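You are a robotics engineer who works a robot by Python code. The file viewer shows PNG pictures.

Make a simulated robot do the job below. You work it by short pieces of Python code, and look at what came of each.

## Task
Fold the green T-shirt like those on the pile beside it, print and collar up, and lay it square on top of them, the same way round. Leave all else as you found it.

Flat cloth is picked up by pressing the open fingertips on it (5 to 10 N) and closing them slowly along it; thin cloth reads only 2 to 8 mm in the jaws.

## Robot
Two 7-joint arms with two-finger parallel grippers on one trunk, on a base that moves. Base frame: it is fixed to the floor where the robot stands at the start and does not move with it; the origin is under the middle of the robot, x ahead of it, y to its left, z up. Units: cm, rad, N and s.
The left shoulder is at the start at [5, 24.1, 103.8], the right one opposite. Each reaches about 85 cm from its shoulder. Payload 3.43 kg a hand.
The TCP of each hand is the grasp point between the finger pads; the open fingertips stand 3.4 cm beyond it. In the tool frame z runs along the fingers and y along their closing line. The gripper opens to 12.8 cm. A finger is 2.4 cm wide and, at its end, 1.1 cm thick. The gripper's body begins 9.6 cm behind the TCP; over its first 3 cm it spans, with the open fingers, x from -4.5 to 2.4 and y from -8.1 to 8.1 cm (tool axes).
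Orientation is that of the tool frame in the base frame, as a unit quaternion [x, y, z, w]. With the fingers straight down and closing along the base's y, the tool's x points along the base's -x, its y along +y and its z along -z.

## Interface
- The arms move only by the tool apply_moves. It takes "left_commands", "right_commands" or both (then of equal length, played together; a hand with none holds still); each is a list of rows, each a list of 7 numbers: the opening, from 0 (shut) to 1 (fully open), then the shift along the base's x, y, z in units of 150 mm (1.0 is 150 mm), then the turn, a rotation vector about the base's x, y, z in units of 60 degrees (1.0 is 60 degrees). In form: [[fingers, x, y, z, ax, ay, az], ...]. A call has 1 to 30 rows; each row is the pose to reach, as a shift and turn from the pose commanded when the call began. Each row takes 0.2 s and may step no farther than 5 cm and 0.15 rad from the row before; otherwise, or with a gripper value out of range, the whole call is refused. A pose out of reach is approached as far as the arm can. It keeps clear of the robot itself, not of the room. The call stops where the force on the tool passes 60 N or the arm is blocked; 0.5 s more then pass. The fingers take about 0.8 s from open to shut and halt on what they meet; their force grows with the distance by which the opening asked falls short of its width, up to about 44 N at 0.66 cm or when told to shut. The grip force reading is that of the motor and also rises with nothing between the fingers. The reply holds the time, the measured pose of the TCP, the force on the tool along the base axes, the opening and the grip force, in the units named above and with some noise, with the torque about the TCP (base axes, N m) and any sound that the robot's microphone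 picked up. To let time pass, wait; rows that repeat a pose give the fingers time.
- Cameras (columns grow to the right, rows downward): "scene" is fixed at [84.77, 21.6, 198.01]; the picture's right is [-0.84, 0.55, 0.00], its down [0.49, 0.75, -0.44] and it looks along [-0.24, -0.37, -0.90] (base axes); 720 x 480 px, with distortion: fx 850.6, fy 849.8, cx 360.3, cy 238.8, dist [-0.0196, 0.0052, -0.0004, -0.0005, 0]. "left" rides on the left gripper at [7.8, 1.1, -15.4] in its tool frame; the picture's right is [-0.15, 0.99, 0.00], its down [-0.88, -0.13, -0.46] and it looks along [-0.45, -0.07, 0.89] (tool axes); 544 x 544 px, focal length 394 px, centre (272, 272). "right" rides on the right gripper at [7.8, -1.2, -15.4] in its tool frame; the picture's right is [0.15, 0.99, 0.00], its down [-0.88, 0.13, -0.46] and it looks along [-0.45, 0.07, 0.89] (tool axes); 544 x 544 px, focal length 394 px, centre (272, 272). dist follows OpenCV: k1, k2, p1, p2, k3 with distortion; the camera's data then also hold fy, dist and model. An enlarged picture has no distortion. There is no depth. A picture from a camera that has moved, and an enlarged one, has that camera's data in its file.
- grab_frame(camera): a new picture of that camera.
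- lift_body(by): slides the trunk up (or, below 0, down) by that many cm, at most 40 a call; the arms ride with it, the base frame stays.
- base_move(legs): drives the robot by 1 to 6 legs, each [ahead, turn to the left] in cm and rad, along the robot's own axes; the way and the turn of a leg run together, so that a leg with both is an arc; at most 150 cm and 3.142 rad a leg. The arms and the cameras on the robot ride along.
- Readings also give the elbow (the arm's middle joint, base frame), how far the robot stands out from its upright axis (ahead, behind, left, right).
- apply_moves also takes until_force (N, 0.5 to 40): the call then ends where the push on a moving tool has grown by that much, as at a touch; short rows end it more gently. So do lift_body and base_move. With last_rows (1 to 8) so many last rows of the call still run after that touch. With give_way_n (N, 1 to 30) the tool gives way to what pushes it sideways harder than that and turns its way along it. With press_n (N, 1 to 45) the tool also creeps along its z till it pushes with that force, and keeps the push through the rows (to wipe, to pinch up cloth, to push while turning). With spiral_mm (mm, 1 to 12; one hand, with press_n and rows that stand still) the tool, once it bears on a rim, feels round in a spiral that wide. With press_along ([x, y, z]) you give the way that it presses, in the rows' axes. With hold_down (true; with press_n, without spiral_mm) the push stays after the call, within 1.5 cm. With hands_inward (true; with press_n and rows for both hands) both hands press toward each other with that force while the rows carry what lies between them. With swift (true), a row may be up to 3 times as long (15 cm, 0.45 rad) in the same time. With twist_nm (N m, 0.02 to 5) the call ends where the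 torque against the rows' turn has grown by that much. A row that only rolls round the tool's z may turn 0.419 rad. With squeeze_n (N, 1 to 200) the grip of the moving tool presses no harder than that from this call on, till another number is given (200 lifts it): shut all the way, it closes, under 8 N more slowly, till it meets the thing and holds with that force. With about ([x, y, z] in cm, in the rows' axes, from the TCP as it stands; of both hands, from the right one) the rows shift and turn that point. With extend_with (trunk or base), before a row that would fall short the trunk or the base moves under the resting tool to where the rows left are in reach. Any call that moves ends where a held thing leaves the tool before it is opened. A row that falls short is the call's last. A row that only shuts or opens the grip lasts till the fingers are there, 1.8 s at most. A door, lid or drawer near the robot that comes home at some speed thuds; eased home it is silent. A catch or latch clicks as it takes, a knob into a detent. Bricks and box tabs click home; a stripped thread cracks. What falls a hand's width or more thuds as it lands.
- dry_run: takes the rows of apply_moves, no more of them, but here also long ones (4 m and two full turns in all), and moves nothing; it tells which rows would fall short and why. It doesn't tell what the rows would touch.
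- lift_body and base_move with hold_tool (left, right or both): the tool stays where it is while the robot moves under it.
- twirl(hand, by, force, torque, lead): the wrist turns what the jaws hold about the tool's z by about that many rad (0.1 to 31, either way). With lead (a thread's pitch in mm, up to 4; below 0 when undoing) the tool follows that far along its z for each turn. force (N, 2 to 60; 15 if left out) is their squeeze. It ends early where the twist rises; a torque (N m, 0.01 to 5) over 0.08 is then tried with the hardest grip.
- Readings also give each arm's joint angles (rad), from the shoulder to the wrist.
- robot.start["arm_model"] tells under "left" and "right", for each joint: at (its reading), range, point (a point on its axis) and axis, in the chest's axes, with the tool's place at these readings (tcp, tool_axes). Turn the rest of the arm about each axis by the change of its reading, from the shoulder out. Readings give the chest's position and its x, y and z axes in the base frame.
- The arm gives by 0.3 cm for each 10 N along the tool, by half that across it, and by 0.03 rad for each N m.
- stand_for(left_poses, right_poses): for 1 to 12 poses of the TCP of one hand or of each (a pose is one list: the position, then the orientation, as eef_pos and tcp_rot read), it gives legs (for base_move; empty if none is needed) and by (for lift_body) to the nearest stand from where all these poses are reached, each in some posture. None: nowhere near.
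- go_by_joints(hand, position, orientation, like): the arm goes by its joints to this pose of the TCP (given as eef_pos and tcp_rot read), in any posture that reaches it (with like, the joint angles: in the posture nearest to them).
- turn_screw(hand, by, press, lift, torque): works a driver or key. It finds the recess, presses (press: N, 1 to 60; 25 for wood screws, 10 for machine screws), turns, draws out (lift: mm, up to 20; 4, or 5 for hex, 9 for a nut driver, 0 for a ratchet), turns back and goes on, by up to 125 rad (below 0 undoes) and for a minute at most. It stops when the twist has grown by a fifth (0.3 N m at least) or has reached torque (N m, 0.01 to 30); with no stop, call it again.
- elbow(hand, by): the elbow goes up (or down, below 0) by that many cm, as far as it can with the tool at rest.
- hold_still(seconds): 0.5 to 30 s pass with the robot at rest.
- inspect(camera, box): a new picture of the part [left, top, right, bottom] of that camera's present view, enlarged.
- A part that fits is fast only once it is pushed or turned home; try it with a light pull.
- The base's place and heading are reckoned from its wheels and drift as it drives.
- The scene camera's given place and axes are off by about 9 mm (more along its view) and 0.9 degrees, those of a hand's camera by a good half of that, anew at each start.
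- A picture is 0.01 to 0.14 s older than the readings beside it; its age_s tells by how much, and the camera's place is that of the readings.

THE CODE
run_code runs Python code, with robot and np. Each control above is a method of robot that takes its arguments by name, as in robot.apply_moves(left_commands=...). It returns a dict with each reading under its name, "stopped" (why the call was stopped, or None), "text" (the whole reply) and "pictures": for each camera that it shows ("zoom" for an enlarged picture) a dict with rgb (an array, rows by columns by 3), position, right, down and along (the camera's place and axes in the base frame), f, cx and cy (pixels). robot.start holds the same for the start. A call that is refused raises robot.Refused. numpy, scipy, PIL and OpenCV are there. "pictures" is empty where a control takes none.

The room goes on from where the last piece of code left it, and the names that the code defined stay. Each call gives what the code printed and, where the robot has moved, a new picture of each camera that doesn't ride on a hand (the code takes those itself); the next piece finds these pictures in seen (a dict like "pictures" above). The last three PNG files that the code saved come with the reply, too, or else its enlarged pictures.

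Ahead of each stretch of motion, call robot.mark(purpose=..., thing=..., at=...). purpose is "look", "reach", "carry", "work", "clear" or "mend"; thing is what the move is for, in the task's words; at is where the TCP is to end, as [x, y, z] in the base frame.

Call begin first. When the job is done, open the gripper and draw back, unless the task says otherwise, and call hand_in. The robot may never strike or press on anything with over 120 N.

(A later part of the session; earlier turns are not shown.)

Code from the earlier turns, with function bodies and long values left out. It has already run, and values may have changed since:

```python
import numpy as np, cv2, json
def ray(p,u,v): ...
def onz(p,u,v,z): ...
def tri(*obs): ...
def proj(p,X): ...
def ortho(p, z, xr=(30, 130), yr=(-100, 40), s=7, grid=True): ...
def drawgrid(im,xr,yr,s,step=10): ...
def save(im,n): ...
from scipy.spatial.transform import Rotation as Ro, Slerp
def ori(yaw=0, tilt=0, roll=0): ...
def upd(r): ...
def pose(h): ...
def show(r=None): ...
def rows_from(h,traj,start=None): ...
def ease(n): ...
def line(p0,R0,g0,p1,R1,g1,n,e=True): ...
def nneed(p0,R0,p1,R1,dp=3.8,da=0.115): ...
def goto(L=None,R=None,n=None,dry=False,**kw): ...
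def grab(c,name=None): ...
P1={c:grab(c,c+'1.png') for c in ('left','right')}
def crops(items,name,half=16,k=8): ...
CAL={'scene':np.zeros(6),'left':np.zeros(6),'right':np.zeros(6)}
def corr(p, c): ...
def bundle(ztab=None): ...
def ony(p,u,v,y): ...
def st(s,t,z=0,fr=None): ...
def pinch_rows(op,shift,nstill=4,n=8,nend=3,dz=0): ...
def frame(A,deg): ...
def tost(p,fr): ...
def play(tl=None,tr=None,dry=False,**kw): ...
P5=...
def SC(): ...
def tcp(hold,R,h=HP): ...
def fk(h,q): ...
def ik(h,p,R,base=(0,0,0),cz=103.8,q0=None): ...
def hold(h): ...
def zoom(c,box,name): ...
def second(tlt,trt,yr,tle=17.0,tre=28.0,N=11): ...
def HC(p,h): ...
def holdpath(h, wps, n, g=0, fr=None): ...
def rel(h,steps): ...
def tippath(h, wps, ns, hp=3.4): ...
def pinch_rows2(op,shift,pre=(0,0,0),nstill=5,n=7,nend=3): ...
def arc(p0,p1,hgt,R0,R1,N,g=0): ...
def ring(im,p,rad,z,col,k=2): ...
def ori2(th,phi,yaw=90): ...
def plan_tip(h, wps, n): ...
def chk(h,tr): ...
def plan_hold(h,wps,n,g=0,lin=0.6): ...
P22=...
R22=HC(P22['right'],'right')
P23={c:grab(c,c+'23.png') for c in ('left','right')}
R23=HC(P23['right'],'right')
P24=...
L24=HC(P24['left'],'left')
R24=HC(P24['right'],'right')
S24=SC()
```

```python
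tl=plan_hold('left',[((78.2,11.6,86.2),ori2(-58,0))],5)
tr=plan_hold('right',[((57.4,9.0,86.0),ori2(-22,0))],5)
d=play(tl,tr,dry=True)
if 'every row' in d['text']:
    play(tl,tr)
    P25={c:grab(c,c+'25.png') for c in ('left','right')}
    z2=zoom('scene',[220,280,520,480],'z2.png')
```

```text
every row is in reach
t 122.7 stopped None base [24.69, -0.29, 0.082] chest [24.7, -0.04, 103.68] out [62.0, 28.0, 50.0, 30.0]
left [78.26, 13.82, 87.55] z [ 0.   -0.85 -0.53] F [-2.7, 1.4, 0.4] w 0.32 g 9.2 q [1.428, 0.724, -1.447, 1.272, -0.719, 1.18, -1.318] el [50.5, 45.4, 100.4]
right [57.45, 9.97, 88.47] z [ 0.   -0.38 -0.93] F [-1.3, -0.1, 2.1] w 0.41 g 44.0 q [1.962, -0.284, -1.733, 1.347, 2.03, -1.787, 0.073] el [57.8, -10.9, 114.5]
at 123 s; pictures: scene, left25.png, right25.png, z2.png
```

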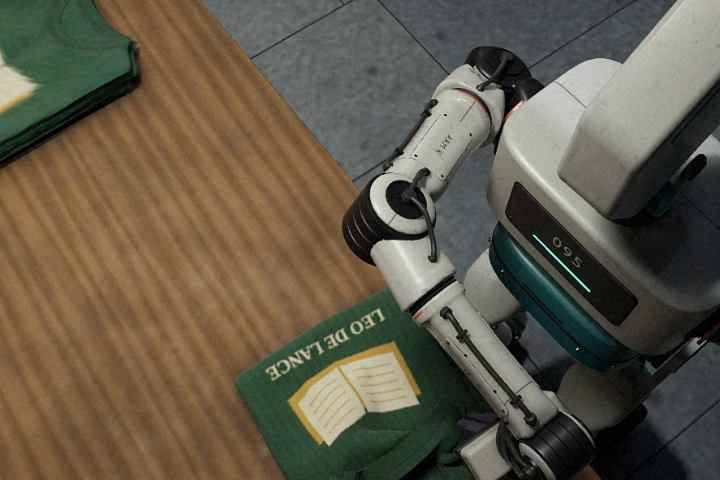

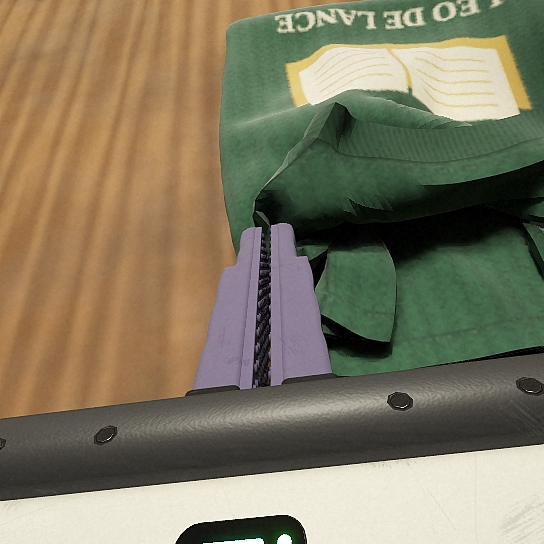

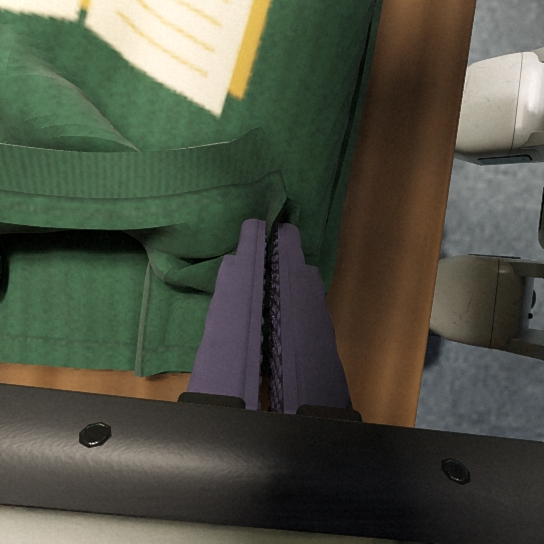

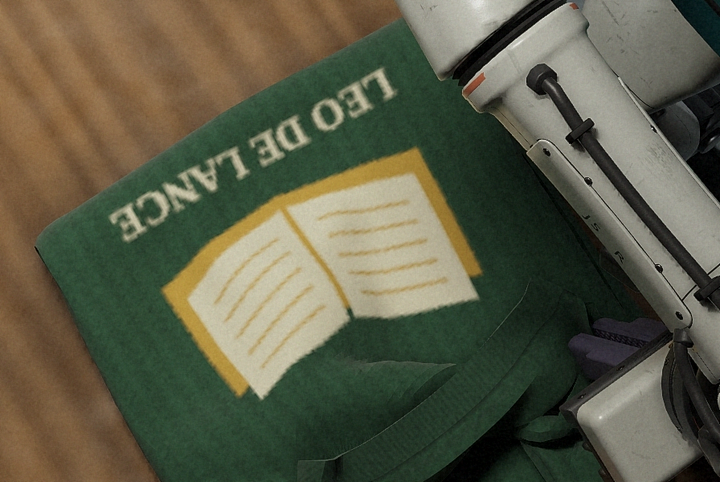

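```python
from scipy.ndimage import gaussian_filter
def sweep(pa,pb,xr,yr,zs=np.arange(81.5,90,0.2),s=8,sig=7,off=(0,0)):
    best=None;scs=[]
    for z in zs:
        A_=ortho(pa,z,xr,yr,s,False).astype(float)[...,0]; 
        B_=ortho(pb,z,(xr[0]+off[0],xr[1]+off[0]),(yr[0]+off[1],yr[1]+off[1]),s,False).astype(float)[...,0]
        h=min(A_.shape[0],B_.shape[0]);w=min(A_.shape[1],B_.shape[1]);A_=np.log(A_[:h,:w]+8);B_=np.log(B_[:h,:w]+8)
        A_=gaussian_filter(A_,1.0)-gaussian_filter(A_,sig);B_=gaussian_filter(B_,1.0)-gaussian_filter(B_,sig)
        scs.append(gaussian_filter(A_*B_,sig)/np.sqrt(gaussian_filter(A_*A_,sig)*gaussian_filter(B_*B_,sig)+1e-6))
    scs=np.array(scs); return zs[scs.argmax(0)],scs.max(0)
L25=HC(P25['left'],'left');Z2=corr(z2,CAL['scene'])
xr,yr=(54,82),(-18,8)
Hh,Cc=sweep(Z2,L25,xr,yr,off=(0.3,0.0))
for i in range(8,Hh.shape[0],16):
    print(round(xr[1]-i/8),' '.join(f'{Hh[i,j]-82.25:4.1f}' if Cc[i,j]>0.7 else '   .' for j in range(8,Hh.shape[1],16)))
print('y ',' '.join(f'{yr[1]-j/8:4.0f}' for j in range(8,Hh.shape[1],16)))
save(np.hstack([ortho(Z2,84.5,xr,yr,16),ortho(L25,84.5,xr,yr,16)]),'o.png')
```

```text
81    .    .    .    .    .  1.1  0.9  0.9  0.9  0.9  0.7    .    .
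79    .    .    .    .    .    .    .  1.1  1.1  1.3  2.1    .    .
77    .    .    .    .  4.7  3.7  2.3  1.7  1.7  2.5    .    .    .
75    .    .    .    .  3.5  3.3  2.1  1.7  1.7  2.5    .    .    .
73    .    .    .    .  4.3    .  2.3  1.7    .  2.3    .    .    .
71    .    .    .    .  4.1    .    .  2.1  2.1  2.5    .    .    .
69    .    .    .    .    .    .    .  1.5  1.5    .    .    .    .
67    .    .    .    .    .    .    .  1.3  1.3  1.3    .    .    .
65    .    .    .  1.1    .    .    .  1.1  1.1  1.3    .    .    .
63    .    .    .  1.3  1.3    .  4.7  4.7  1.3  1.3    .    .    .
61    .    .    .    .  1.3  1.3  1.5  1.5  1.5    .    .    .    .
59    .    .    .  4.5  6.3    .  1.3  1.5  1.5    .    .    .    .
57    .    .    .    .    .    .    .    .    .    .    .    .    .
55    .    .    .    .    .    .    .    .    .    .    .    .    .
y     7    5    3    1   -1   -3   -5   -7   -9  -11  -13  -15  -17
at 123 s; pictures: o.png
```

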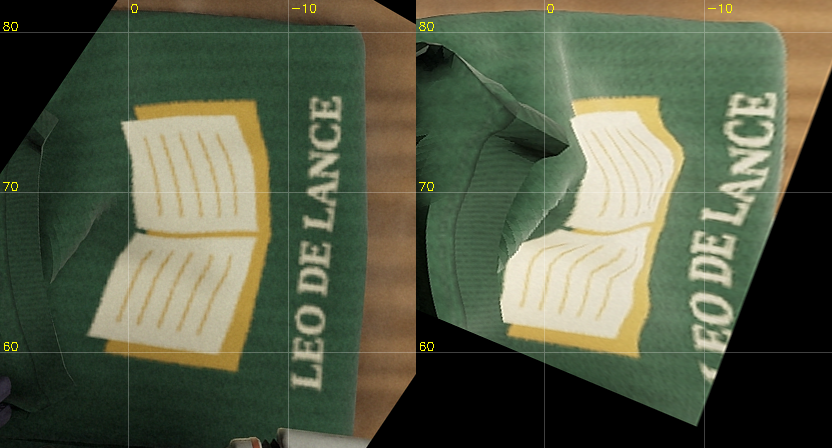

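```python
tl=rel('left',[((0,0,0),1.6,None),((0,0.3,0),3.2,None),((0,1.0,0.3),4.6,None),((0,2.5,1.5),5,ori(90,-55)),((0,3.8,3.8),5,ori(90,-49)),((0,4.2,6.8),5,ori(87,-42)),((0,3.6,9.8),5,ori(83,-36)),((0,2.0,12.2),5,ori(77,-31)),((0,-0.5,13.8),5,ori(70,-28))])
tr=rel('right',[((0,0,0),1.6,None),((-0.5,0.1,0),3.2,None),((-1.0,0.3,0.2),4.6,None),((-1,0.8,1.5),5,ori(90,-20)),((-1,1.2,3.8),5,ori(90,-15)),((-1,1.0,6.8),5,ori(87,-9)),((-1,0.0,9.5),5,ori(83,-4)),((-0.8,-2,11.5),5,ori(77,0)),((-0.5,-4.5,12.5),5,ori(70,0))])
print(chk('left',tl),chk('right',tr)); d=play(tl,tr,dry=True)
if 'every row' in d['text']:
    robot.mark(purpose='clear',thing='shoulders of the green T-shirt',at=list(map(float,tr[-1][0])))
    play(tl,tr)
    P26={c:grab(c,c+'26.png') for c in ('left','right')}
    z2=zoom('scene',[220,280,520,480],'z2.png')
```

```text
(np.float64(3.06), 0.136) (np.float64(3.01), 0.126)
every row is in reach
t 130.3 stopped None base [24.69, -0.29, 0.082] chest [24.72, -0.01, 103.68] out [64.0, 28.0, 38.0, 32.0]
left [78.24, 13.35, 101.37] z [-0.17 -0.44 -0.88] F [-0.5, 0.5, 1.2] w 5.0 g 0.0 q [1.881, 0.319, -1.524, 0.827, -0.942, 1.794, -1.332] el [55.6, 34.5, 112.9]
right [56.93, 5.48, 100.96] z [-0.01  0.01 -1.  ] F [-0.7, 1.3, 0.0] w 5.02 g 0.0 q [2.075, 0.148, -1.417, 1.672, 2.101, -1.721, 0.466] el [58.69, -24.1, 118.9]
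at 130 s; pictures: scene, left26.png, right26.png, z2.png
```

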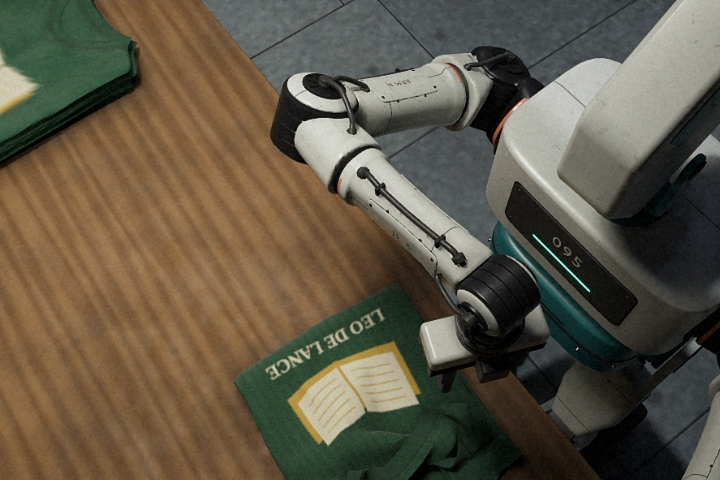

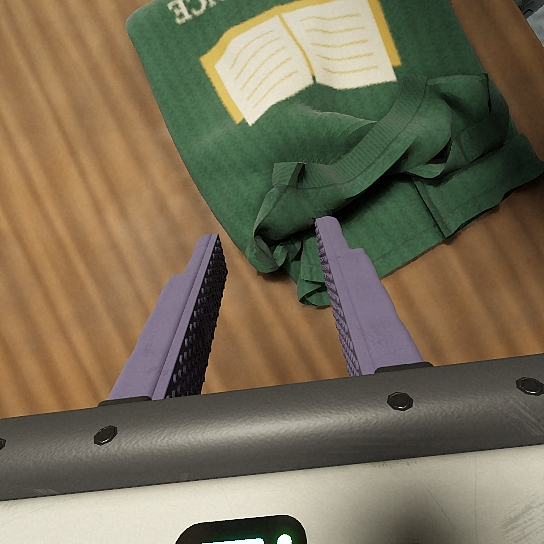

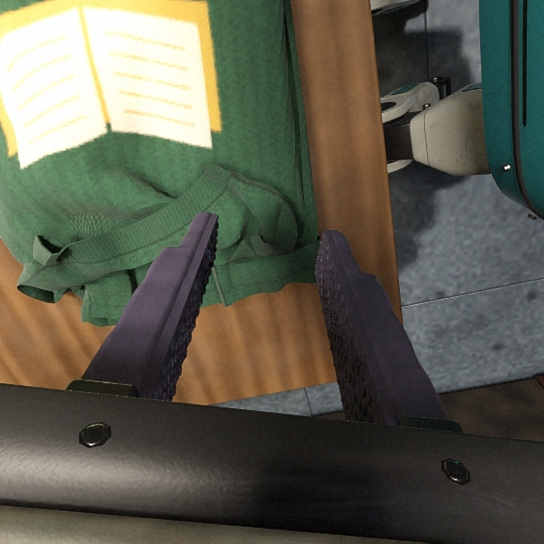

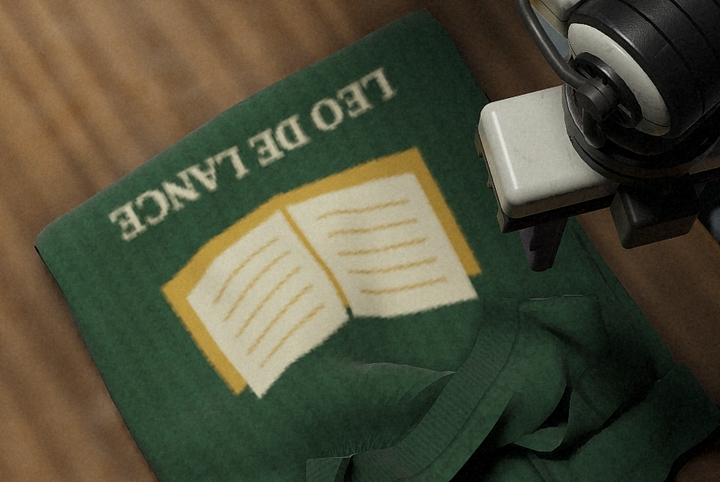

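```python
Z2=corr(z2,CAL['scene'])
for uv in [(35,248),(130,180),(240,105),(340,48),(430,10),(160,480),(480,90)]: print(uv,np.round(onz(Z2,*uv,83.3),1))
R5=HC(P5['right'],'right'); print('leg',onz(R5,38,303,0),'basket',onz(R5,75,325,30),onz(R5,180,380,30),onz(R5,0,350,30),onz(R5,75,325,0))
R1=HC(P1['right'],'right'); print('leg',onz(R1,92,18,0))
def ori3(yawf,th,phi=0):
    # closing across the fold edge; yawf: world yaw of the shirt's turn (0 at pick-up); th: fingers lean away from the shirt; phi: lean along the edge
    return Ro.from_euler('z',yawf,degrees=True)*Ro.from_euler('x',-th,degrees=True)*ori(0,phi)
print(ori3(0,50).apply([0,0,1]),ori3(90,50).apply([0,0,1]))
qL=[2.2,0.6,-1.9,1.6,-1.2,1.6,-1.3]; qR=[2.1,0.0,-1.4,1.5,1.9,-1.5,0.3]
for hd in (-35,-45,-55):
    Bh=(24.7,0,hd)
    for phi in (0,10):
        R_=ori3(0,0,phi); print(hd,phi,ik('left',tcp((76,-11.5,82.8),R_,3.4),R_,Bh,q0=qL),ik('right',tcp((57.5,-11,82.8),R_,3.4),R_,Bh,q0=qR))
for hd in (-45,-87):
  for cx,cy in ((48,-42),(45,-48),(52,-40)):
    for th in (55,70):
        Bh=(24.7,0,hd); R_=ori3(0,th); print(hd,cx,cy,th,ik('left',tcp((cx+9.25,cy,126),R_,3.4),R_,Bh,q0=qL),ik('right',tcp((cx-9.25,cy,126),R_,3.4),R_,Bh,q0=qR))
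```

```text
(35, 248) [ 80.4 -14.4  83.3]
(130, 180) [ 73.7 -14.8  83.3]
(240, 105) [ 65.8 -15.1  83.3]
(340, 48) [ 58.8 -14.8  83.3]
(430, 10) [ 52.8 -13.8  83.3]
(160, 480) [81.3  0.8 83.3]
(480, 90) [53.3 -7.9 83.3]
leg [  56.325671   -120.12711582    0.        ] basket [ 55.47267833 -89.85077107  30.        ] [ 78.56866723 -75.72983775  30.        ] [  54.6574902  -110.08241152   30.        ] [  67.43514609 -114.3960811     0.        ]
leg [  56.97083057 -120.67735264    0.        ]
[ 0.         -0.76604444 -0.64278761] [ 7.66044443e-01 -1.11022302e-16 -6.42787610e-01]
-35 0 (0.0, array([ 1.98,  0.68, -1.95,  1.66, -1.26,  1.44, -1.63]), array([ 72.,  18., 113.])) (0.0, array([ 1.94, -0.07, -1.71,  1.64,  1.93, -1.38,  1.04]), array([ 41., -36., 115.]))
-35 10 (0.0, array([ 2.04,  0.66, -2.  ,  1.81, -1.42,  1.39, -1.46]), array([ 72.,  18., 115.])) (0.0, array([ 1.95, -0.  , -1.69,  1.85,  1.74, -1.29,  1.22]), array([ 40., -38., 115.]))
-45 0 (0.0, array([ 2.07,  0.96, -2.02,  1.84, -1.31,  1.47, -1.55]), array([ 75.,  18., 112.])) (0.0, array([ 1.93, -0.26, -1.68,  1.48,  1.94, -1.41,  0.91]), array([ 38., -33., 114.]))
-45 10 (0.0, array([ 2.12,  0.94, -2.05,  1.99, -1.47,  1.45, -1.38]), array([ 74.,  18., 113.])) (0.0, array([ 1.95, -0.17, -1.67,  1.71,  1.77, -1.28,  1.07]), array([ 36., -35., 115.]))
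-55 0 (0.0, array([ 2.15,  1.27, -2.04,  2.01, -1.38,  1.58, -1.48]), array([ 77.,  19., 109.])) (1.67, array([ 1.83, -0.36, -1.57,  1.42,  1.82, -1.48,  0.82]), array([ 34., -33., 111.]))
-55 10 (0.0, array([ 2.18,  1.25, -2.06,  2.15, -1.53,  1.59, -1.33]), array([ 77.,  18., 110.])) (0.0, array([ 1.95, -0.33, -1.64,  1.58,  1.79, -1.27,  0.93]), array([ 33., -33., 114.]))
-45 48 -42 55 (0.0, array([ 2.41,  0.32, -1.52,  1.25, -1.16,  1.15, -1.22]), array([ 65.,   5., 126.])) (1.0, array([ 2.93,  0.27, -1.93,  1.54,  1.85, -1.97,  0.04]), array([ 12., -30., 133.]))
-45 48 -42 70 (0.0, array([ 2.34,  0.5 , -1.51,  1.61, -1.46,  0.85, -0.95]), array([ 69.,   9., 123.])) (1.37, array([ 2.93,  0.26, -1.91,  1.76,  1.67, -1.97,  0.18]), array([ 12., -30., 133.]))
-45 45 -48 55 (0.0, array([ 2.39,  0.1 , -1.55,  1.02, -1.16,  1.13, -1.26]), array([ 61.,  -1., 127.])) (0.0, array([ 2.92,  0.43, -1.96,  1.6 ,  1.75, -1.97, -0.05]), array([  8., -34., 132.]))
-45 45 -48 70 (0.0, array([ 2.33,  0.29, -1.54,  1.43, -1.49,  0.81, -0.93]), array([ 66.,   3., 125.])) (0.0, array([ 2.92,  0.44, -1.95,  1.85,  1.56, -1.97,  0.09]), array([  8., -34., 132.]))
-45 52 -40 55 (0.0, array([ 2.39,  0.41, -1.52,  1.26, -1.14,  1.17, -1.31]), array([ 67.,   7., 125.])) (0.0, array([ 2.92,  0.12, -1.94,  1.4 ,  1.89, -1.97,  0.04]), array([ 15., -27., 134.]))
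-45 52 -40 70 (0.0, array([ 2.32,  0.6 , -1.52,  1.61, -1.39,  0.85, -1.08]), array([ 70.,  11., 122.])) (0.01, array([ 2.93,  0.11, -1.92,  1.62,  1.72, -1.97,  0.18]), array([ 15., -27., 134.]))
-87 48 -42 55 (0.0, array([ 2.75,  1.04, -1.6 ,  1.77, -1.4 ,  1.68, -0.86]), array([ 75.,  -9., 120.])) (0.0, array([ 2.68, -0.24, -1.46,  1.02,  1.65, -1.75, -0.27]), array([ 11., -19., 130.]))
-87 48 -42 70 (0.0, array([ 2.69,  1.22, -1.51,  2.06, -1.59,  1.52, -0.75]), array([ 78.,  -8., 115.])) (0.0, array([ 2.72, -0.18, -1.51,  1.34,  1.48, -1.67, -0.04]), array([  9., -18., 131.]))
-87 45 -48 55 (0.0, array([ 2.68,  0.91, -1.67,  1.66, -1.45,  1.55, -0.85]), array([ 73., -12., 122.])) (0.0, array([ 2.6 , -0.15, -1.53,  1.04,  1.59, -1.67, -0.35]), array([  8., -22., 130.]))
-87 45 -48 70 (0.0, array([ 2.6 ,  1.08, -1.58,  1.97, -1.69,  1.4 , -0.69]), array([ 76., -11., 118.])) (0.0, array([ 2.63, -0.08, -1.59,  1.37,  1.41, -1.58, -0.1 ]), array([  6., -21., 131.]))
-87 52 -40 55 (0.0, array([ 2.77,  1.13, -1.57,  1.75, -1.4 ,  1.74, -0.96]), array([ 77.,  -8., 118.])) (0.53, array([ 2.79, -0.36, -1.57,  0.88,  1.8 , -1.68, -0.29]), array([ 14., -15., 130.]))
-87 52 -40 70 (0.0, array([ 2.71,  1.33, -1.48,  2.04, -1.55,  1.56, -0.88]), array([ 79.,  -6., 112.])) (0.0, array([ 2.76, -0.32, -1.5 ,  1.17,  1.51, -1.68, -0.06]), array([ 13., -16., 131.]))
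at 130 s; pictures: none, as the robot has not moved
```

```python
robot.mark(purpose='reach',thing='folded edge of the green T-shirt',at=[57.5,-10.4,86.3])
r=upd(robot.base_move(legs=[[0,-0.80]])); show()
OP4=5.2
R_=ori3(0,0,0)
tl=plan_tip('left',[((76.5,-14,93),ori3(3,0,0),OP4),((76.2,-10.4,86.5),R_,OP4)],12)
tr=plan_tip('right',[((56.5,-13,93),ori3(3,0,0),OP4),((57.6,-10.4,86.5),R_,OP4)],12)
print(chk('left',tl),chk('right',tr)); d=play(tl,tr,dry=True)
if 'every row' in d['text'] and max(chk('left',tl)[0],chk('right',tr)[0])<4.9:
    play(tl,tr)
    P27={c:grab(c,c+'27.png') for c in ('left','right')}
    iL=ortho(HC(P27['left'],'left'),83.5,xr=(48,86),yr=(-24,4),s=18); iR=ortho(HC(P27['right'],'right'),83.5,xr=(48,86),yr=(-24,4),s=18)
    save(np.hstack([iL,iR]),'o.png')
```

```text
t 132.9 stopped None base [25.33, 0.03, -0.712] chest [24.72, -0.0, 103.68] out [64.0, 28.0, 38.0, 32.0]
left [71.76, -28.68, 101.32] z [-0.43 -0.2  -0.88] F [-0.3, 2.0, 1.0] w 5.0 g 0.0 q [1.88, 0.326, -1.52, 0.84, -0.942, 1.789, -1.326] el [71.1, 2.4, 112.9]
right [51.25, -19.08, 100.91] z [-0.  0. -1.] F [-0.1, 1.1, 0.6] w 5.02 g 0.0 q [2.075, 0.147, -1.419, 1.67, 2.101, -1.724, 0.464] el [31.5, -41.1, 118.9]
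(np.float64(2.24), 0.079) (np.float64(1.61), 0.056)
every row is in reach
t 135.7 stopped None base [25.33, 0.02, -0.712] chest [24.7, -0.03, 103.76] out [52.0, 28.0, 54.0, 30.0]
left [76.11, -10.4, 89.88] z [ 0.  0. -1.] F [0.6, 0.3, 1.3] w 5.29 g 0.1 q [1.873, 0.901, -1.66, 1.765, -1.36, 1.681, -1.562] el [74.4, 19.4, 109.8]
right [57.57, -10.43, 89.89] z [-0.  0. -1.] F [0.1, 4.3, 3.4] w 5.02 g 0.0 q [1.981, -0.188, -1.627, 1.504, 1.986, -1.471, 0.949] el [38.7, -33.7, 115.7]
at 136 s; pictures: scene, left27.png, right27.png, o.png
```

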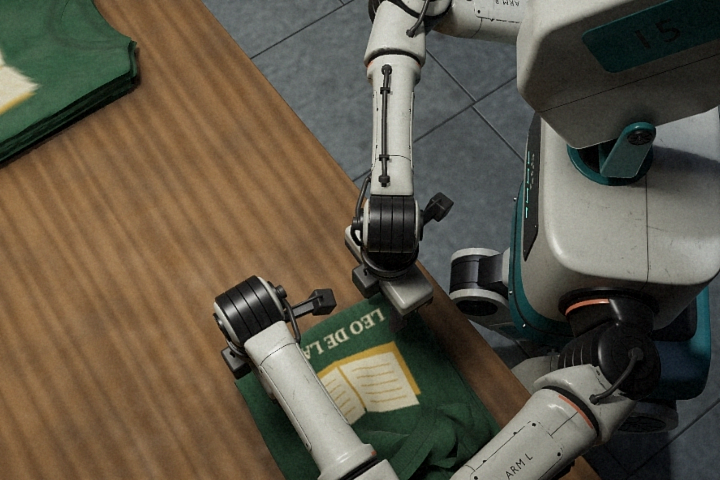

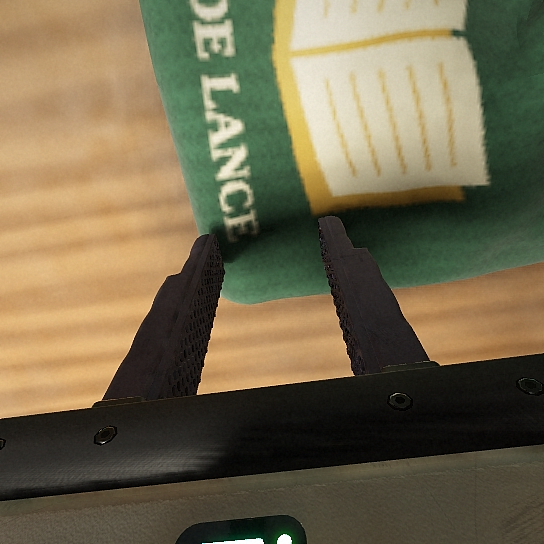

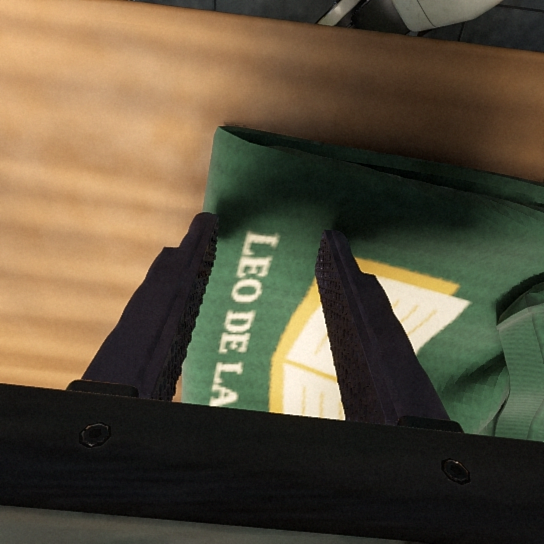

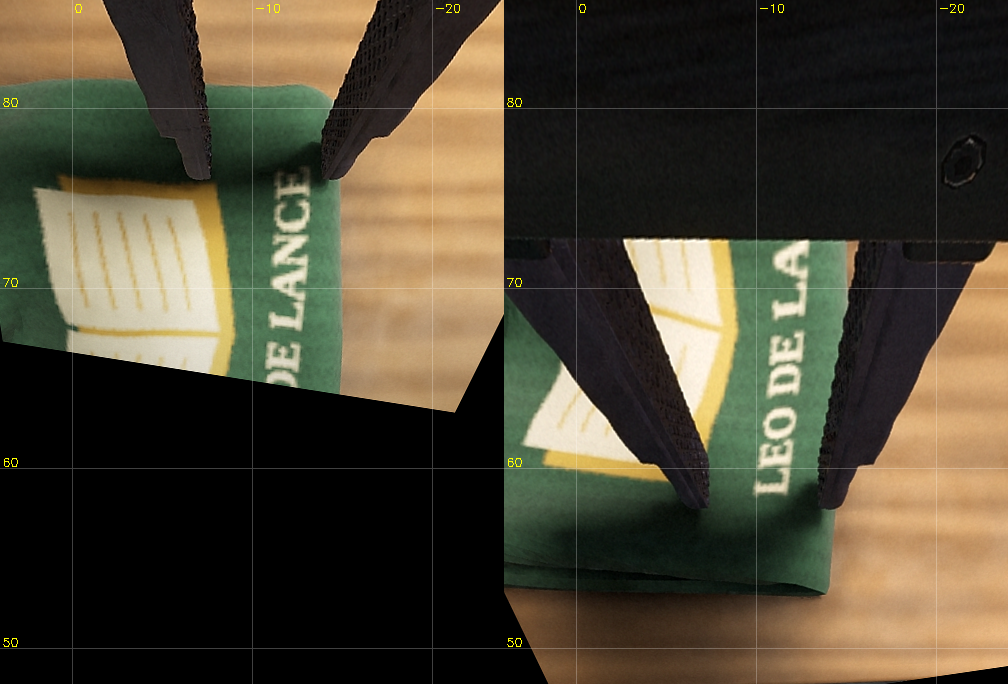

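```python
wl,wr=5.29,5.02
tl=tippath('left',[((76.4,-10.1,83.2),R_,wl)],[4]); tr=tippath('right',[((57.8,-9.9,83.2),R_,wr)],[4])
play(tl,tr)
rl=pinch_rows2(wl,(0,1.5),(0,0,-0.3),nstill=5,n=8); rr=pinch_rows2(wr,(0,1.5),(0,0,-0.3),nstill=5,n=8)
r=upd(robot.apply_moves(left_commands=rl,right_commands=rr,press_n=9)); show()
P28={c:grab(c,c+'28.png') for c in ('left','right')}
```

```text
t 137.1 stopped None base [25.33, 0.02, -0.712] chest [24.68, -0.02, 103.66] out [52.0, 28.0, 54.0, 30.0]
left [76.43, -10.16, 86.74] z [ 0. -0. -1.] F [-0.6, -0.2, 3.6] w 5.29 g 0.1 q [1.819, 0.923, -1.682, 1.789, -1.408, 1.621, -1.567] el [74.6, 19.8, 108.4]
right [57.82, -9.91, 86.65] z [-0. -0. -1.] F [-0.1, 2.7, 3.4] w 5.02 g 0.0 q [1.948, -0.215, -1.686, 1.515, 1.957, -1.405, 0.962] el [39.4, -33.3, 114.4]
t 140.6 stopped None base [25.33, 0.02, -0.712] chest [24.62, -0.05, 103.66] out [51.0, 28.0, 55.0, 30.0]
left [76.42, -8.86, 86.28] z [ 0.   -0.01 -1.  ] F [0.7, -2.2, 9.0] w 0.63 g 8.6 q [1.808, 0.974, -1.679, 1.831, -1.419, 1.611, -1.576] el [74.3, 21.4, 107.9]
right [57.82, -8.62, 86.31] z [ 0. -0. -1.] F [-0.4, -0.5, 9.4] w 0.77 g 17.1 q [1.944, -0.253, -1.682, 1.501, 1.948, -1.401, 0.993] el [39.9, -32.2, 114.2]
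at 141 s; pictures: scene, left28.png, right28.png
```

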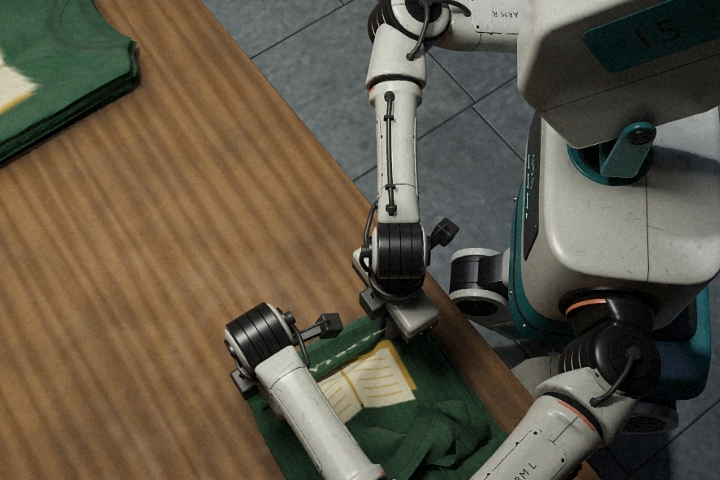

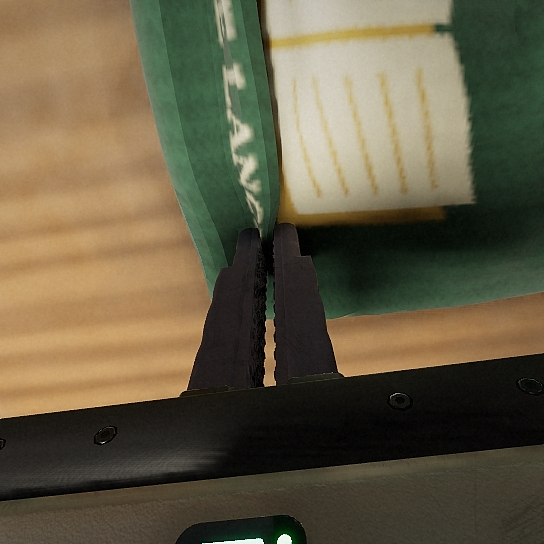

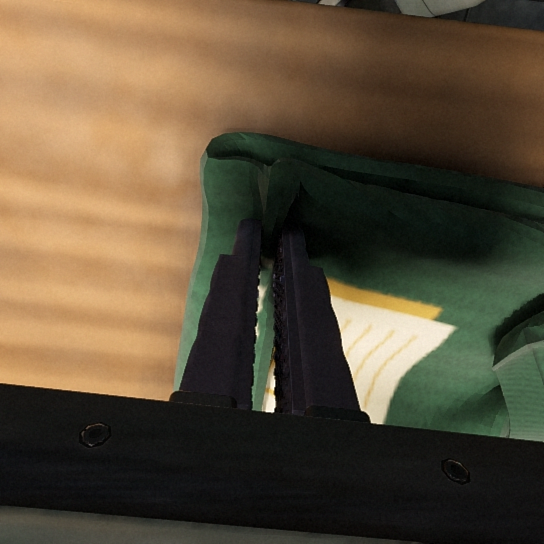

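```python
zoom('right',[150,100,400,350],'z4.png')
robot.mark(purpose='mend',thing='grip on the folded edge of the green T-shirt',at=[57.8,-12.3,86.0])
def openrows(w,shift,n=6,dz=0.12):
    return [[(0.8+(w-0.8)*i/n)/12.8,shift[0]*i/n/15,shift[1]*i/n/15,dz/15,0,0,0] for i in range(1,n+1)]
rl=openrows(5.6,(0,-1.4)); rr=openrows(5.6,(0,-1.4))
for rws in (rl,rr):
    last=rws[-1]; rws+= [last,[last[0],last[1],last[2],1.2/15,0,0,0],[last[0],last[1],last[2]-0.4/15,2.6/15,0,0,0]]
r=upd(robot.apply_moves(left_commands=rl,right_commands=rr)); show()
P29={c:grab(c,c+'29.png') for c in ('left','right')}
iL=ortho(HC(P29['left'],'left'),83.5,xr=(48,86),yr=(-24,4),s=18); iR=ortho(HC(P29['right'],'right'),83.5,xr=(48,86),yr=(-24,4),s=18)
save(np.hstack([iL,iR]),'o.png')
```

```text
t 143.1 stopped None base [25.33, 0.02, -0.712] chest [24.71, -0.03, 103.65] out [52.0, 28.0, 54.0, 30.0]
left [76.46, -10.48, 88.5] z [-0.   -0.01 -1.  ] F [0.4, 1.3, 0.9] w 5.62 g 0.0 q [1.834, 0.909, -1.649, 1.766, -1.388, 1.662, -1.571] el [74.5, 19.5, 108.9]
right [57.82, -10.22, 88.58] z [-0.    0.01 -1.  ] F [0.2, 4.6, -1.1] w 5.56 g 0.0 q [1.962, -0.197, -1.644, 1.506, 1.969, -1.449, 0.953] el [39.0, -33.6, 115.0]
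at 143 s; pictures: scene, left29.png, right29.png, o.png
```

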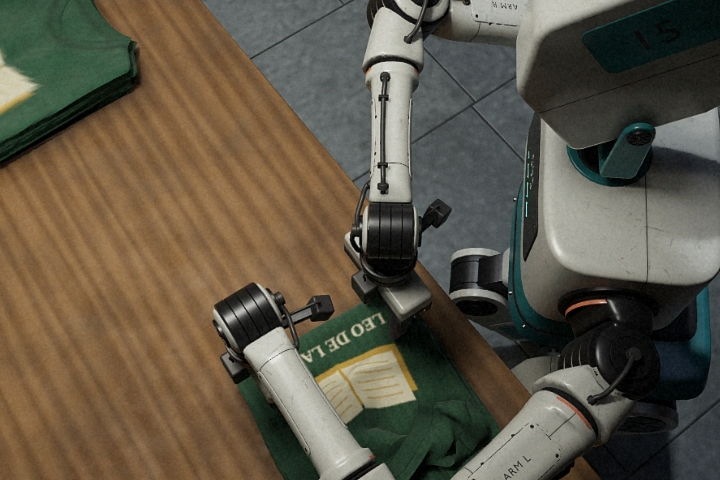

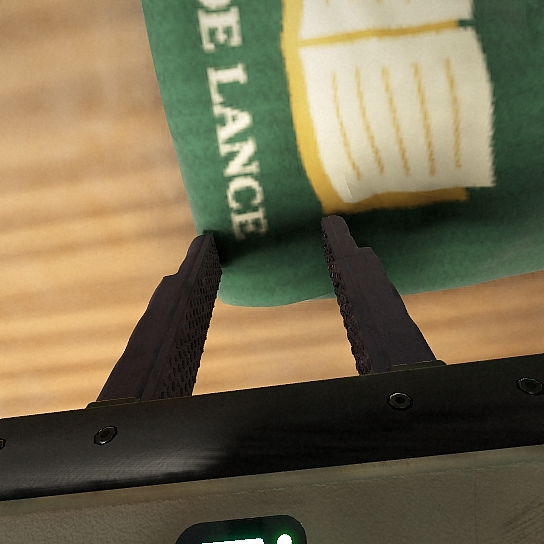

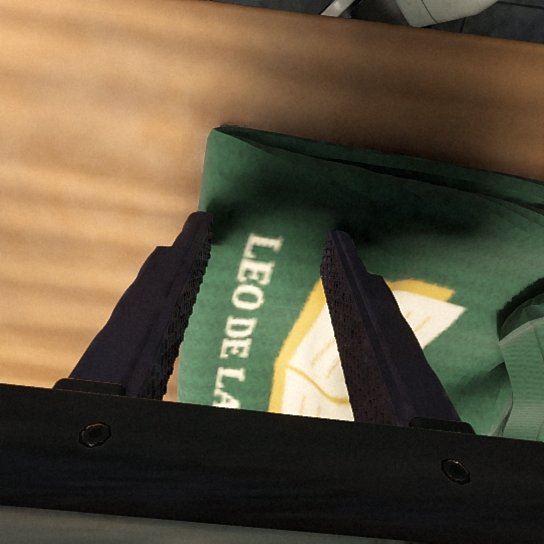

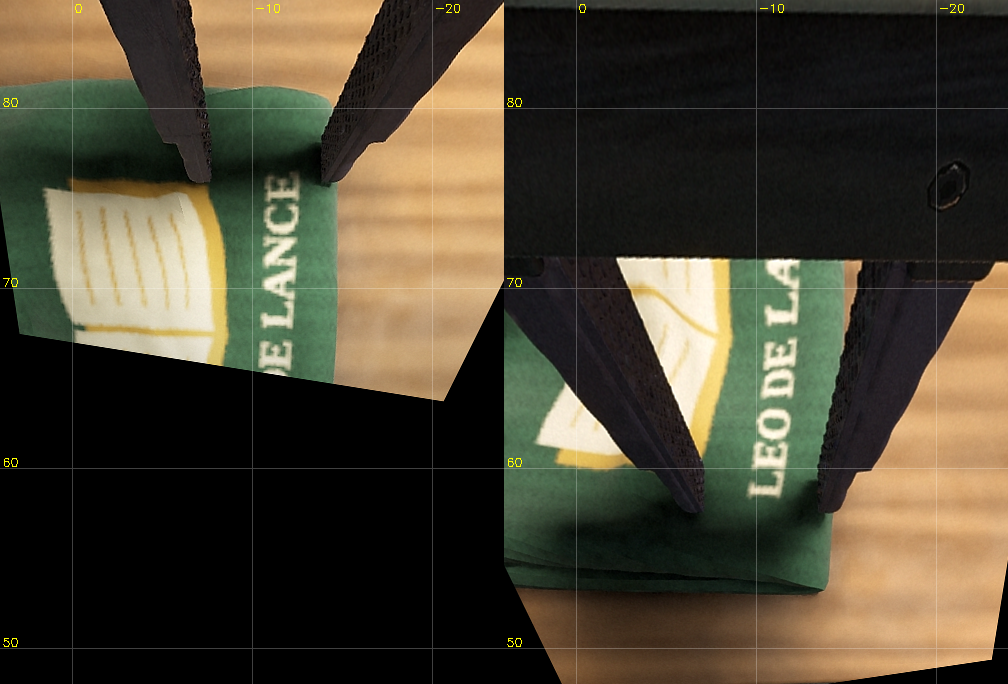

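```python
def edge_pose(x,yi,w,th,zi=82.85):
    R=ori3(0,-th); c=np.array([x,yi-w/2*np.cos(np.radians(th)),zi-w/2*np.sin(np.radians(th))])
    return (tcp(c,R,3.4),R,w/12.8)
print(ori3(0,-5).apply([0,1,0]),ori3(0,-5).apply([0,0,1]))
ed={'left':(76.4,-14.6+4.6),'right':(57.8,-14.1+4.6)}
T={}
for h,(x,yi) in ed.items():
    T[h]=[edge_pose(x,yi+1.3,5.6,2,85.3),edge_pose(x,yi+0.2,5.6,4,84.9),edge_pose(x,yi,5.6,5,84.0),edge_pose(x,yi,5.6,5,83.15)]
robot.mark(purpose='reach',thing='folded edge of the green T-shirt',at=list(map(float,T['right'][-1][0])))
play(T['left'],T['right'])
for h,(x,yi) in ed.items():
    T[h]=[edge_pose(x,yi,5.6,5,82.9)]*4+[edge_pose(x,yi,w,th,82.9) for w,th in zip([4.9,4.2,3.5,2.8,2.1,1.4,0.7,0],[5.6,6.3,7.2,8.5,10.2,12,13,13])]
    T[h]+=[T[h][-1]]*3
play(T['left'],T['right'],press_n=7)
P30={c:grab(c,c+'30.png') for c in ('left','right')}
zoom('right',[150,100,400,350],'z4.png')
```

```text
[0.         0.9961947  0.08715574] [ 0.          0.08715574 -0.9961947 ]
t 144.4 stopped None base [25.33, 0.02, -0.712] chest [24.7, -0.03, 103.68] out [54.0, 28.0, 51.0, 30.0]
left [76.42, -13.06, 86.3] z [ 0.    0.09 -1.  ] F [-0.6, 0.4, 1.7] w 5.62 g 0.2 q [1.791, 0.759, -1.686, 1.642, -1.408, 1.689, -1.548] el [74.9, 14.8, 108.7]
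right [57.79, -12.61, 86.29] z [-0.    0.08 -1.  ] F [-1.1, 0.9, 1.3] w 5.56 g 0.0 q [1.895, -0.096, -1.684, 1.566, 1.95, -1.372, 0.899] el [38.0, -36.9, 113.2]
t 147.6 stopped None base [25.33, 0.03, -0.712] chest [24.65, -0.03, 103.67] out [55.0, 28.0, 50.0, 30.0]
left [76.27, -10.88, 86.63] z [-0.    0.22 -0.97] F [-1.7, -1.2, 8.9] w 0.7 g 38.2 q [1.803, 0.728, -1.712, 1.611, -1.391, 1.805, -1.555] el [74.79, 13.8, 109.0]
right [57.86, -10.29, 86.33] z [ 0.01  0.22 -0.97] F [1.3, 0.1, 7.8] w 0.76 g 21.8 q [1.827, -0.063, -1.639, 1.583, 1.962, -1.302, 0.894] el [37.9, -38.1, 111.4]
at 148 s; pictures: scene, left30.png, right30.png, z4.png
```

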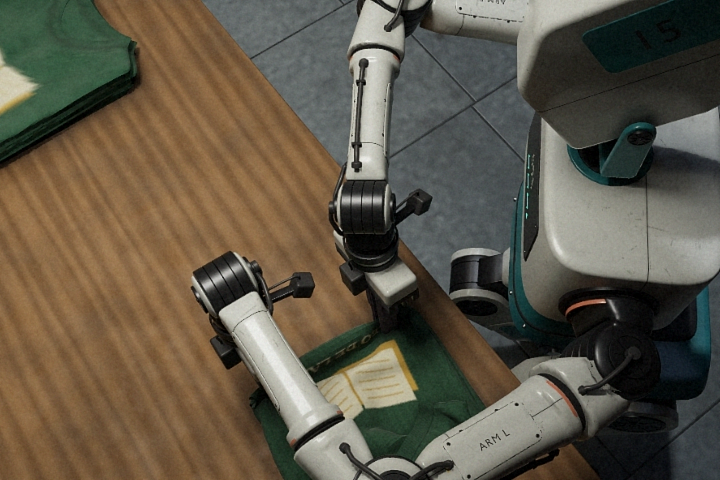

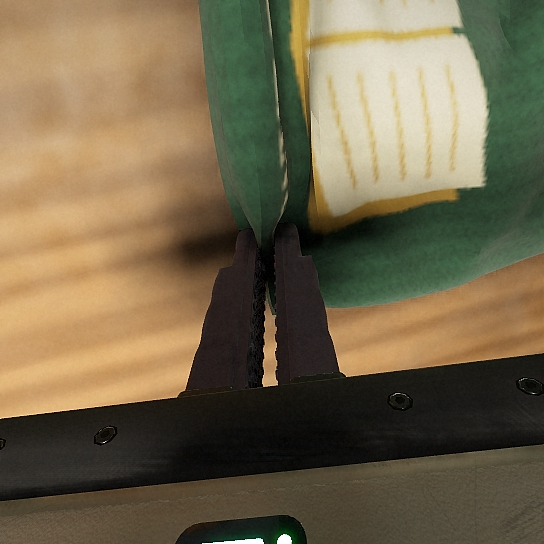

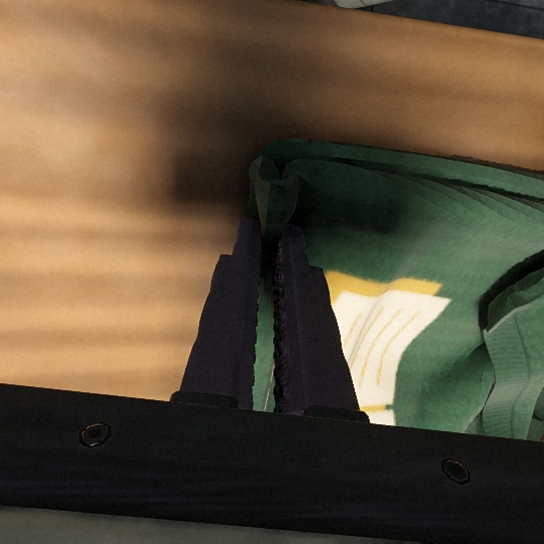

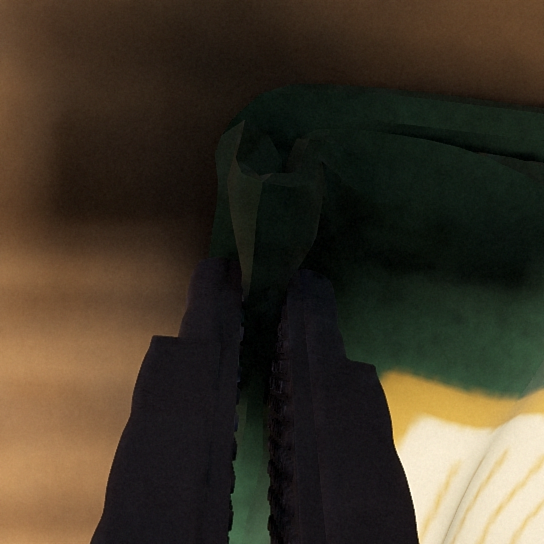

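```python
hl=hold('left');hr=hold('right'); print(hl,hr)
HALF=(hl-hr)/2; HALF[2]=0; print(HALF)
def two(wps,n,lin=0.6):
    # wps: (centre xyz, yawf, th, u)
    out=[]
    for sg,h in ((1,'left'),(-1,'right')):
        w=[]
        for c,yf,th,u in wps:
            w.append((np.array(c,float)+sg*Ro.from_euler('z',yf,degrees=True).apply([HALF[0],0,0]),ori3(yf,th),u))
        out.append(plan_hold(h,w,n,lin=lin))
    return out
tl,tr=two([((67,-10.8,92),0,2,0.2),((66.5,-14,104),0,22,0.45),((64.5,-21,117),0,43,0.72),((61,-30,127),0,60,1)],24)
print(chk('left',tl),chk('right',tr)); d=play(tl,tr,dry=True)
if 'every row' in d['text']:
    robot.mark(purpose='carry',thing='folded green T-shirt to the pile',at=list(map(float,tr[-1][0])))
    play(tl,tr)
    P31={c:grab(c,c+'31.png') for c in ('left','right')}
    zoom('scene',[130,130,520,480],'z2.png')
```

```text
[ 76.26424824 -10.29640176  84.09635046] [57.88699236 -9.71149871 83.79531902]
[ 9.18862794 -0.29245153  0.        ]
(np.float64(2.66), 0.069) (np.float64(2.66), 0.069)
right hand would fall short: row 8, 9, 10, 11, 12, 13, 14, 15, 16, 17, 18, 19, 20, 21, 22, 23, 24 (row 8: the arm would meet the robot's body; short by 1.8 cm and 0.052 rad; no clear posture reaches the last pose from here; it does with the base -10.0 cm ahead and 0.0 to the left and the trunk moved by 15.0; it does with the tool turned by [0.367, -0.192, 0.314] rad about the base axes; with extend_with the robot looks for a place from which the rows are in reach)
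at 148 s; pictures: scene
```

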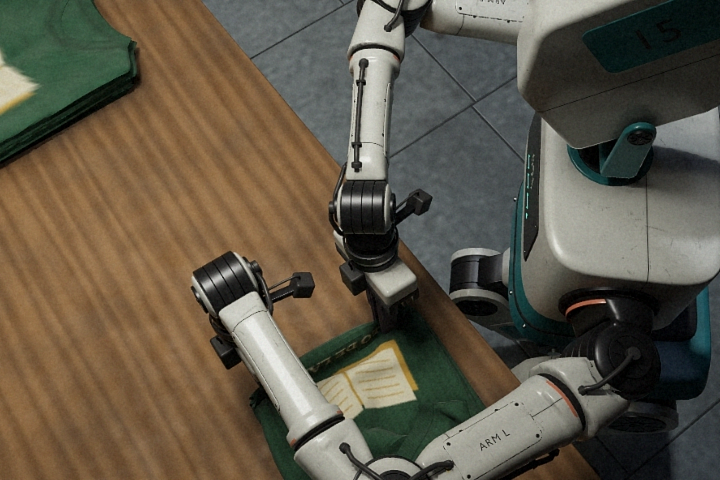

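```python
cands=[[((67,-14,91),0,0,0.2),((66,-24,103),0,19,0.46),((63,-35,116),0,40,0.74),((58,-44,127),0,58,1)],
       [((67,-15.5,91),0,-2,0.2),((65.5,-27,103),0,15,0.46),((61,-39,116),0,36,0.74),((54,-48,127),0,56,1)]]
for c in cands:
    tl,tr=two(c,26)
    print(chk('left',tl),chk('right',tr)); d=play(tl,tr,dry=True)
    if 'every row' in d['text']:
        robot.mark(purpose='carry',thing='folded green T-shirt to the pile',at=list(map(float,tr[-1][0])))
        play(tl,tr)
        P31={c:grab(c,c+'31.png') for c in ('left','right')}
        zoom('scene',[100,0,460,300],'z2.png'); break
```

```text
(np.float64(2.85), 0.06) (np.float64(2.83), 0.06)
every row is in reach
t 153.3 stopped None base [25.33, 0.02, -0.712] chest [24.73, -0.03, 103.72] out [63.0, 28.0, 35.0, 32.0]
left [67.31, -41.77, 128.06] z [-0.   -0.85 -0.53] F [-0.2, 3.3, -2.2] w 0.68 g 36.6 q [2.162, 0.182, -1.25, 0.874, -1.342, 1.239, -1.56] el [65.8, 1.3, 121.5]
right [48.76, -41.74, 128.06] z [-0.   -0.85 -0.53] F [-1.0, 0.4, -0.7] w 0.72 g 20.4 q [2.775, 0.089, -1.997, 1.262, 1.716, -1.955, -0.021] el [21.1, -30.0, 132.4]
at 155 s; pictures: scene, left31.png, right31.png, z2.png
```

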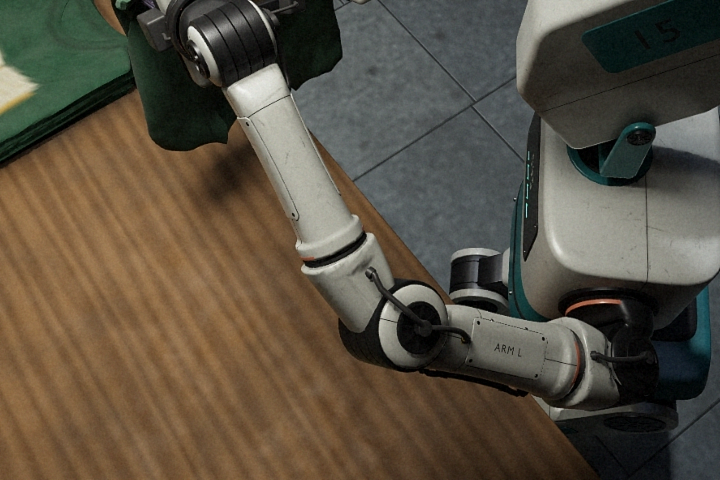

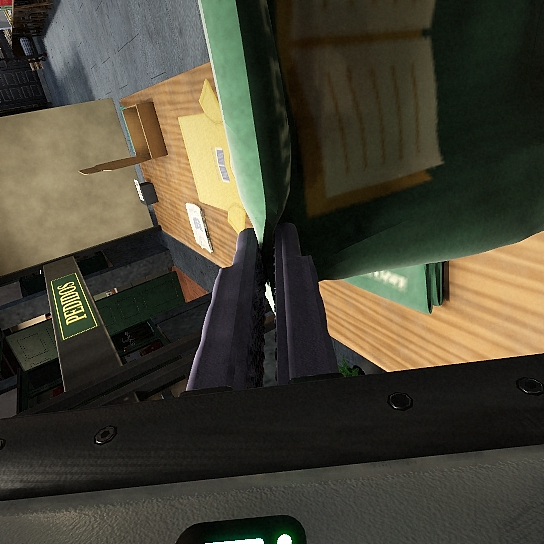

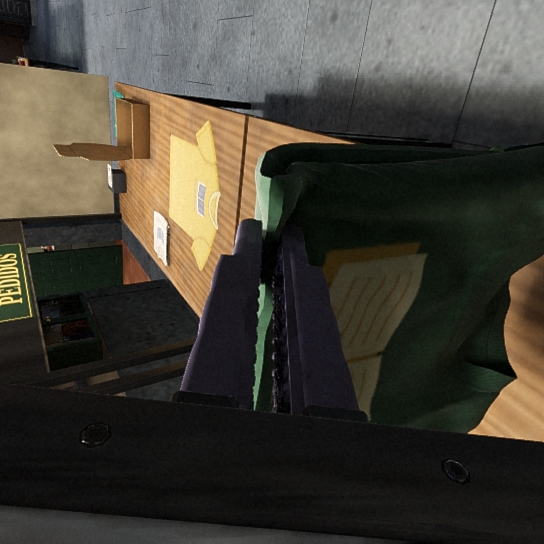

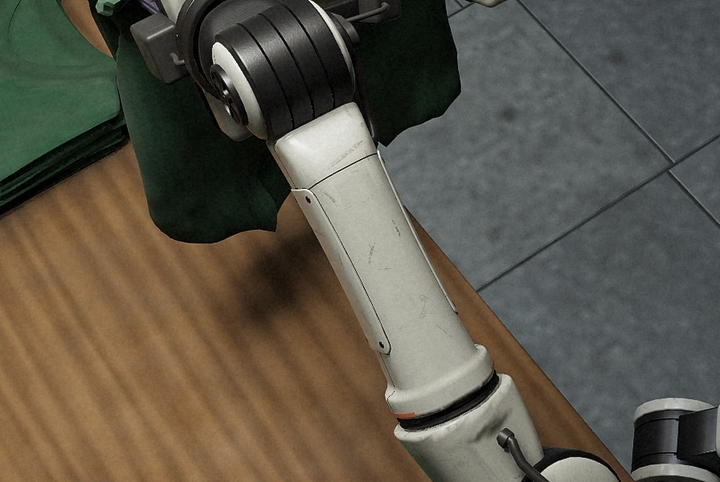

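```python
def bright(im,g=0.5,k=1.15): return np.clip(255*k*(im/255.)**g,0,255).astype(np.uint8)
za=robot.inspect(camera='scene',box=[110,0,370,173])['pictures']['zoom']; save(bright(za['rgb']),'za.png')
zb=robot.inspect(camera='right',box=[230,120,544,434])['pictures']['zoom']; save(bright(zb['rgb']),'zb.png')
zc=robot.inspect(camera='left',box=[200,0,544,344])['pictures']['zoom']; save(bright(zc['rgb']),'zc.png')
R31=HC(P31['right'],'right');S31=SC()
print(tri((R31,516,377),(S31,226,144)))
print(onz(R31,250,107,0),onz(R31,200,97,0),onz(R31,247,115,82.2))
```

```text
(array([ 64.58478254, -39.97883683,  97.48377922]), [np.float64(0.03767505286645869), np.float64(0.037675052866466226)])
[  63.49098793 -266.00244525    0.        ] [  67.39364043 -345.78054512    0.        ] [  52.30424767 -125.31291928   82.2       ]
at 155 s; pictures: za.png, zb.png, zc.png
```

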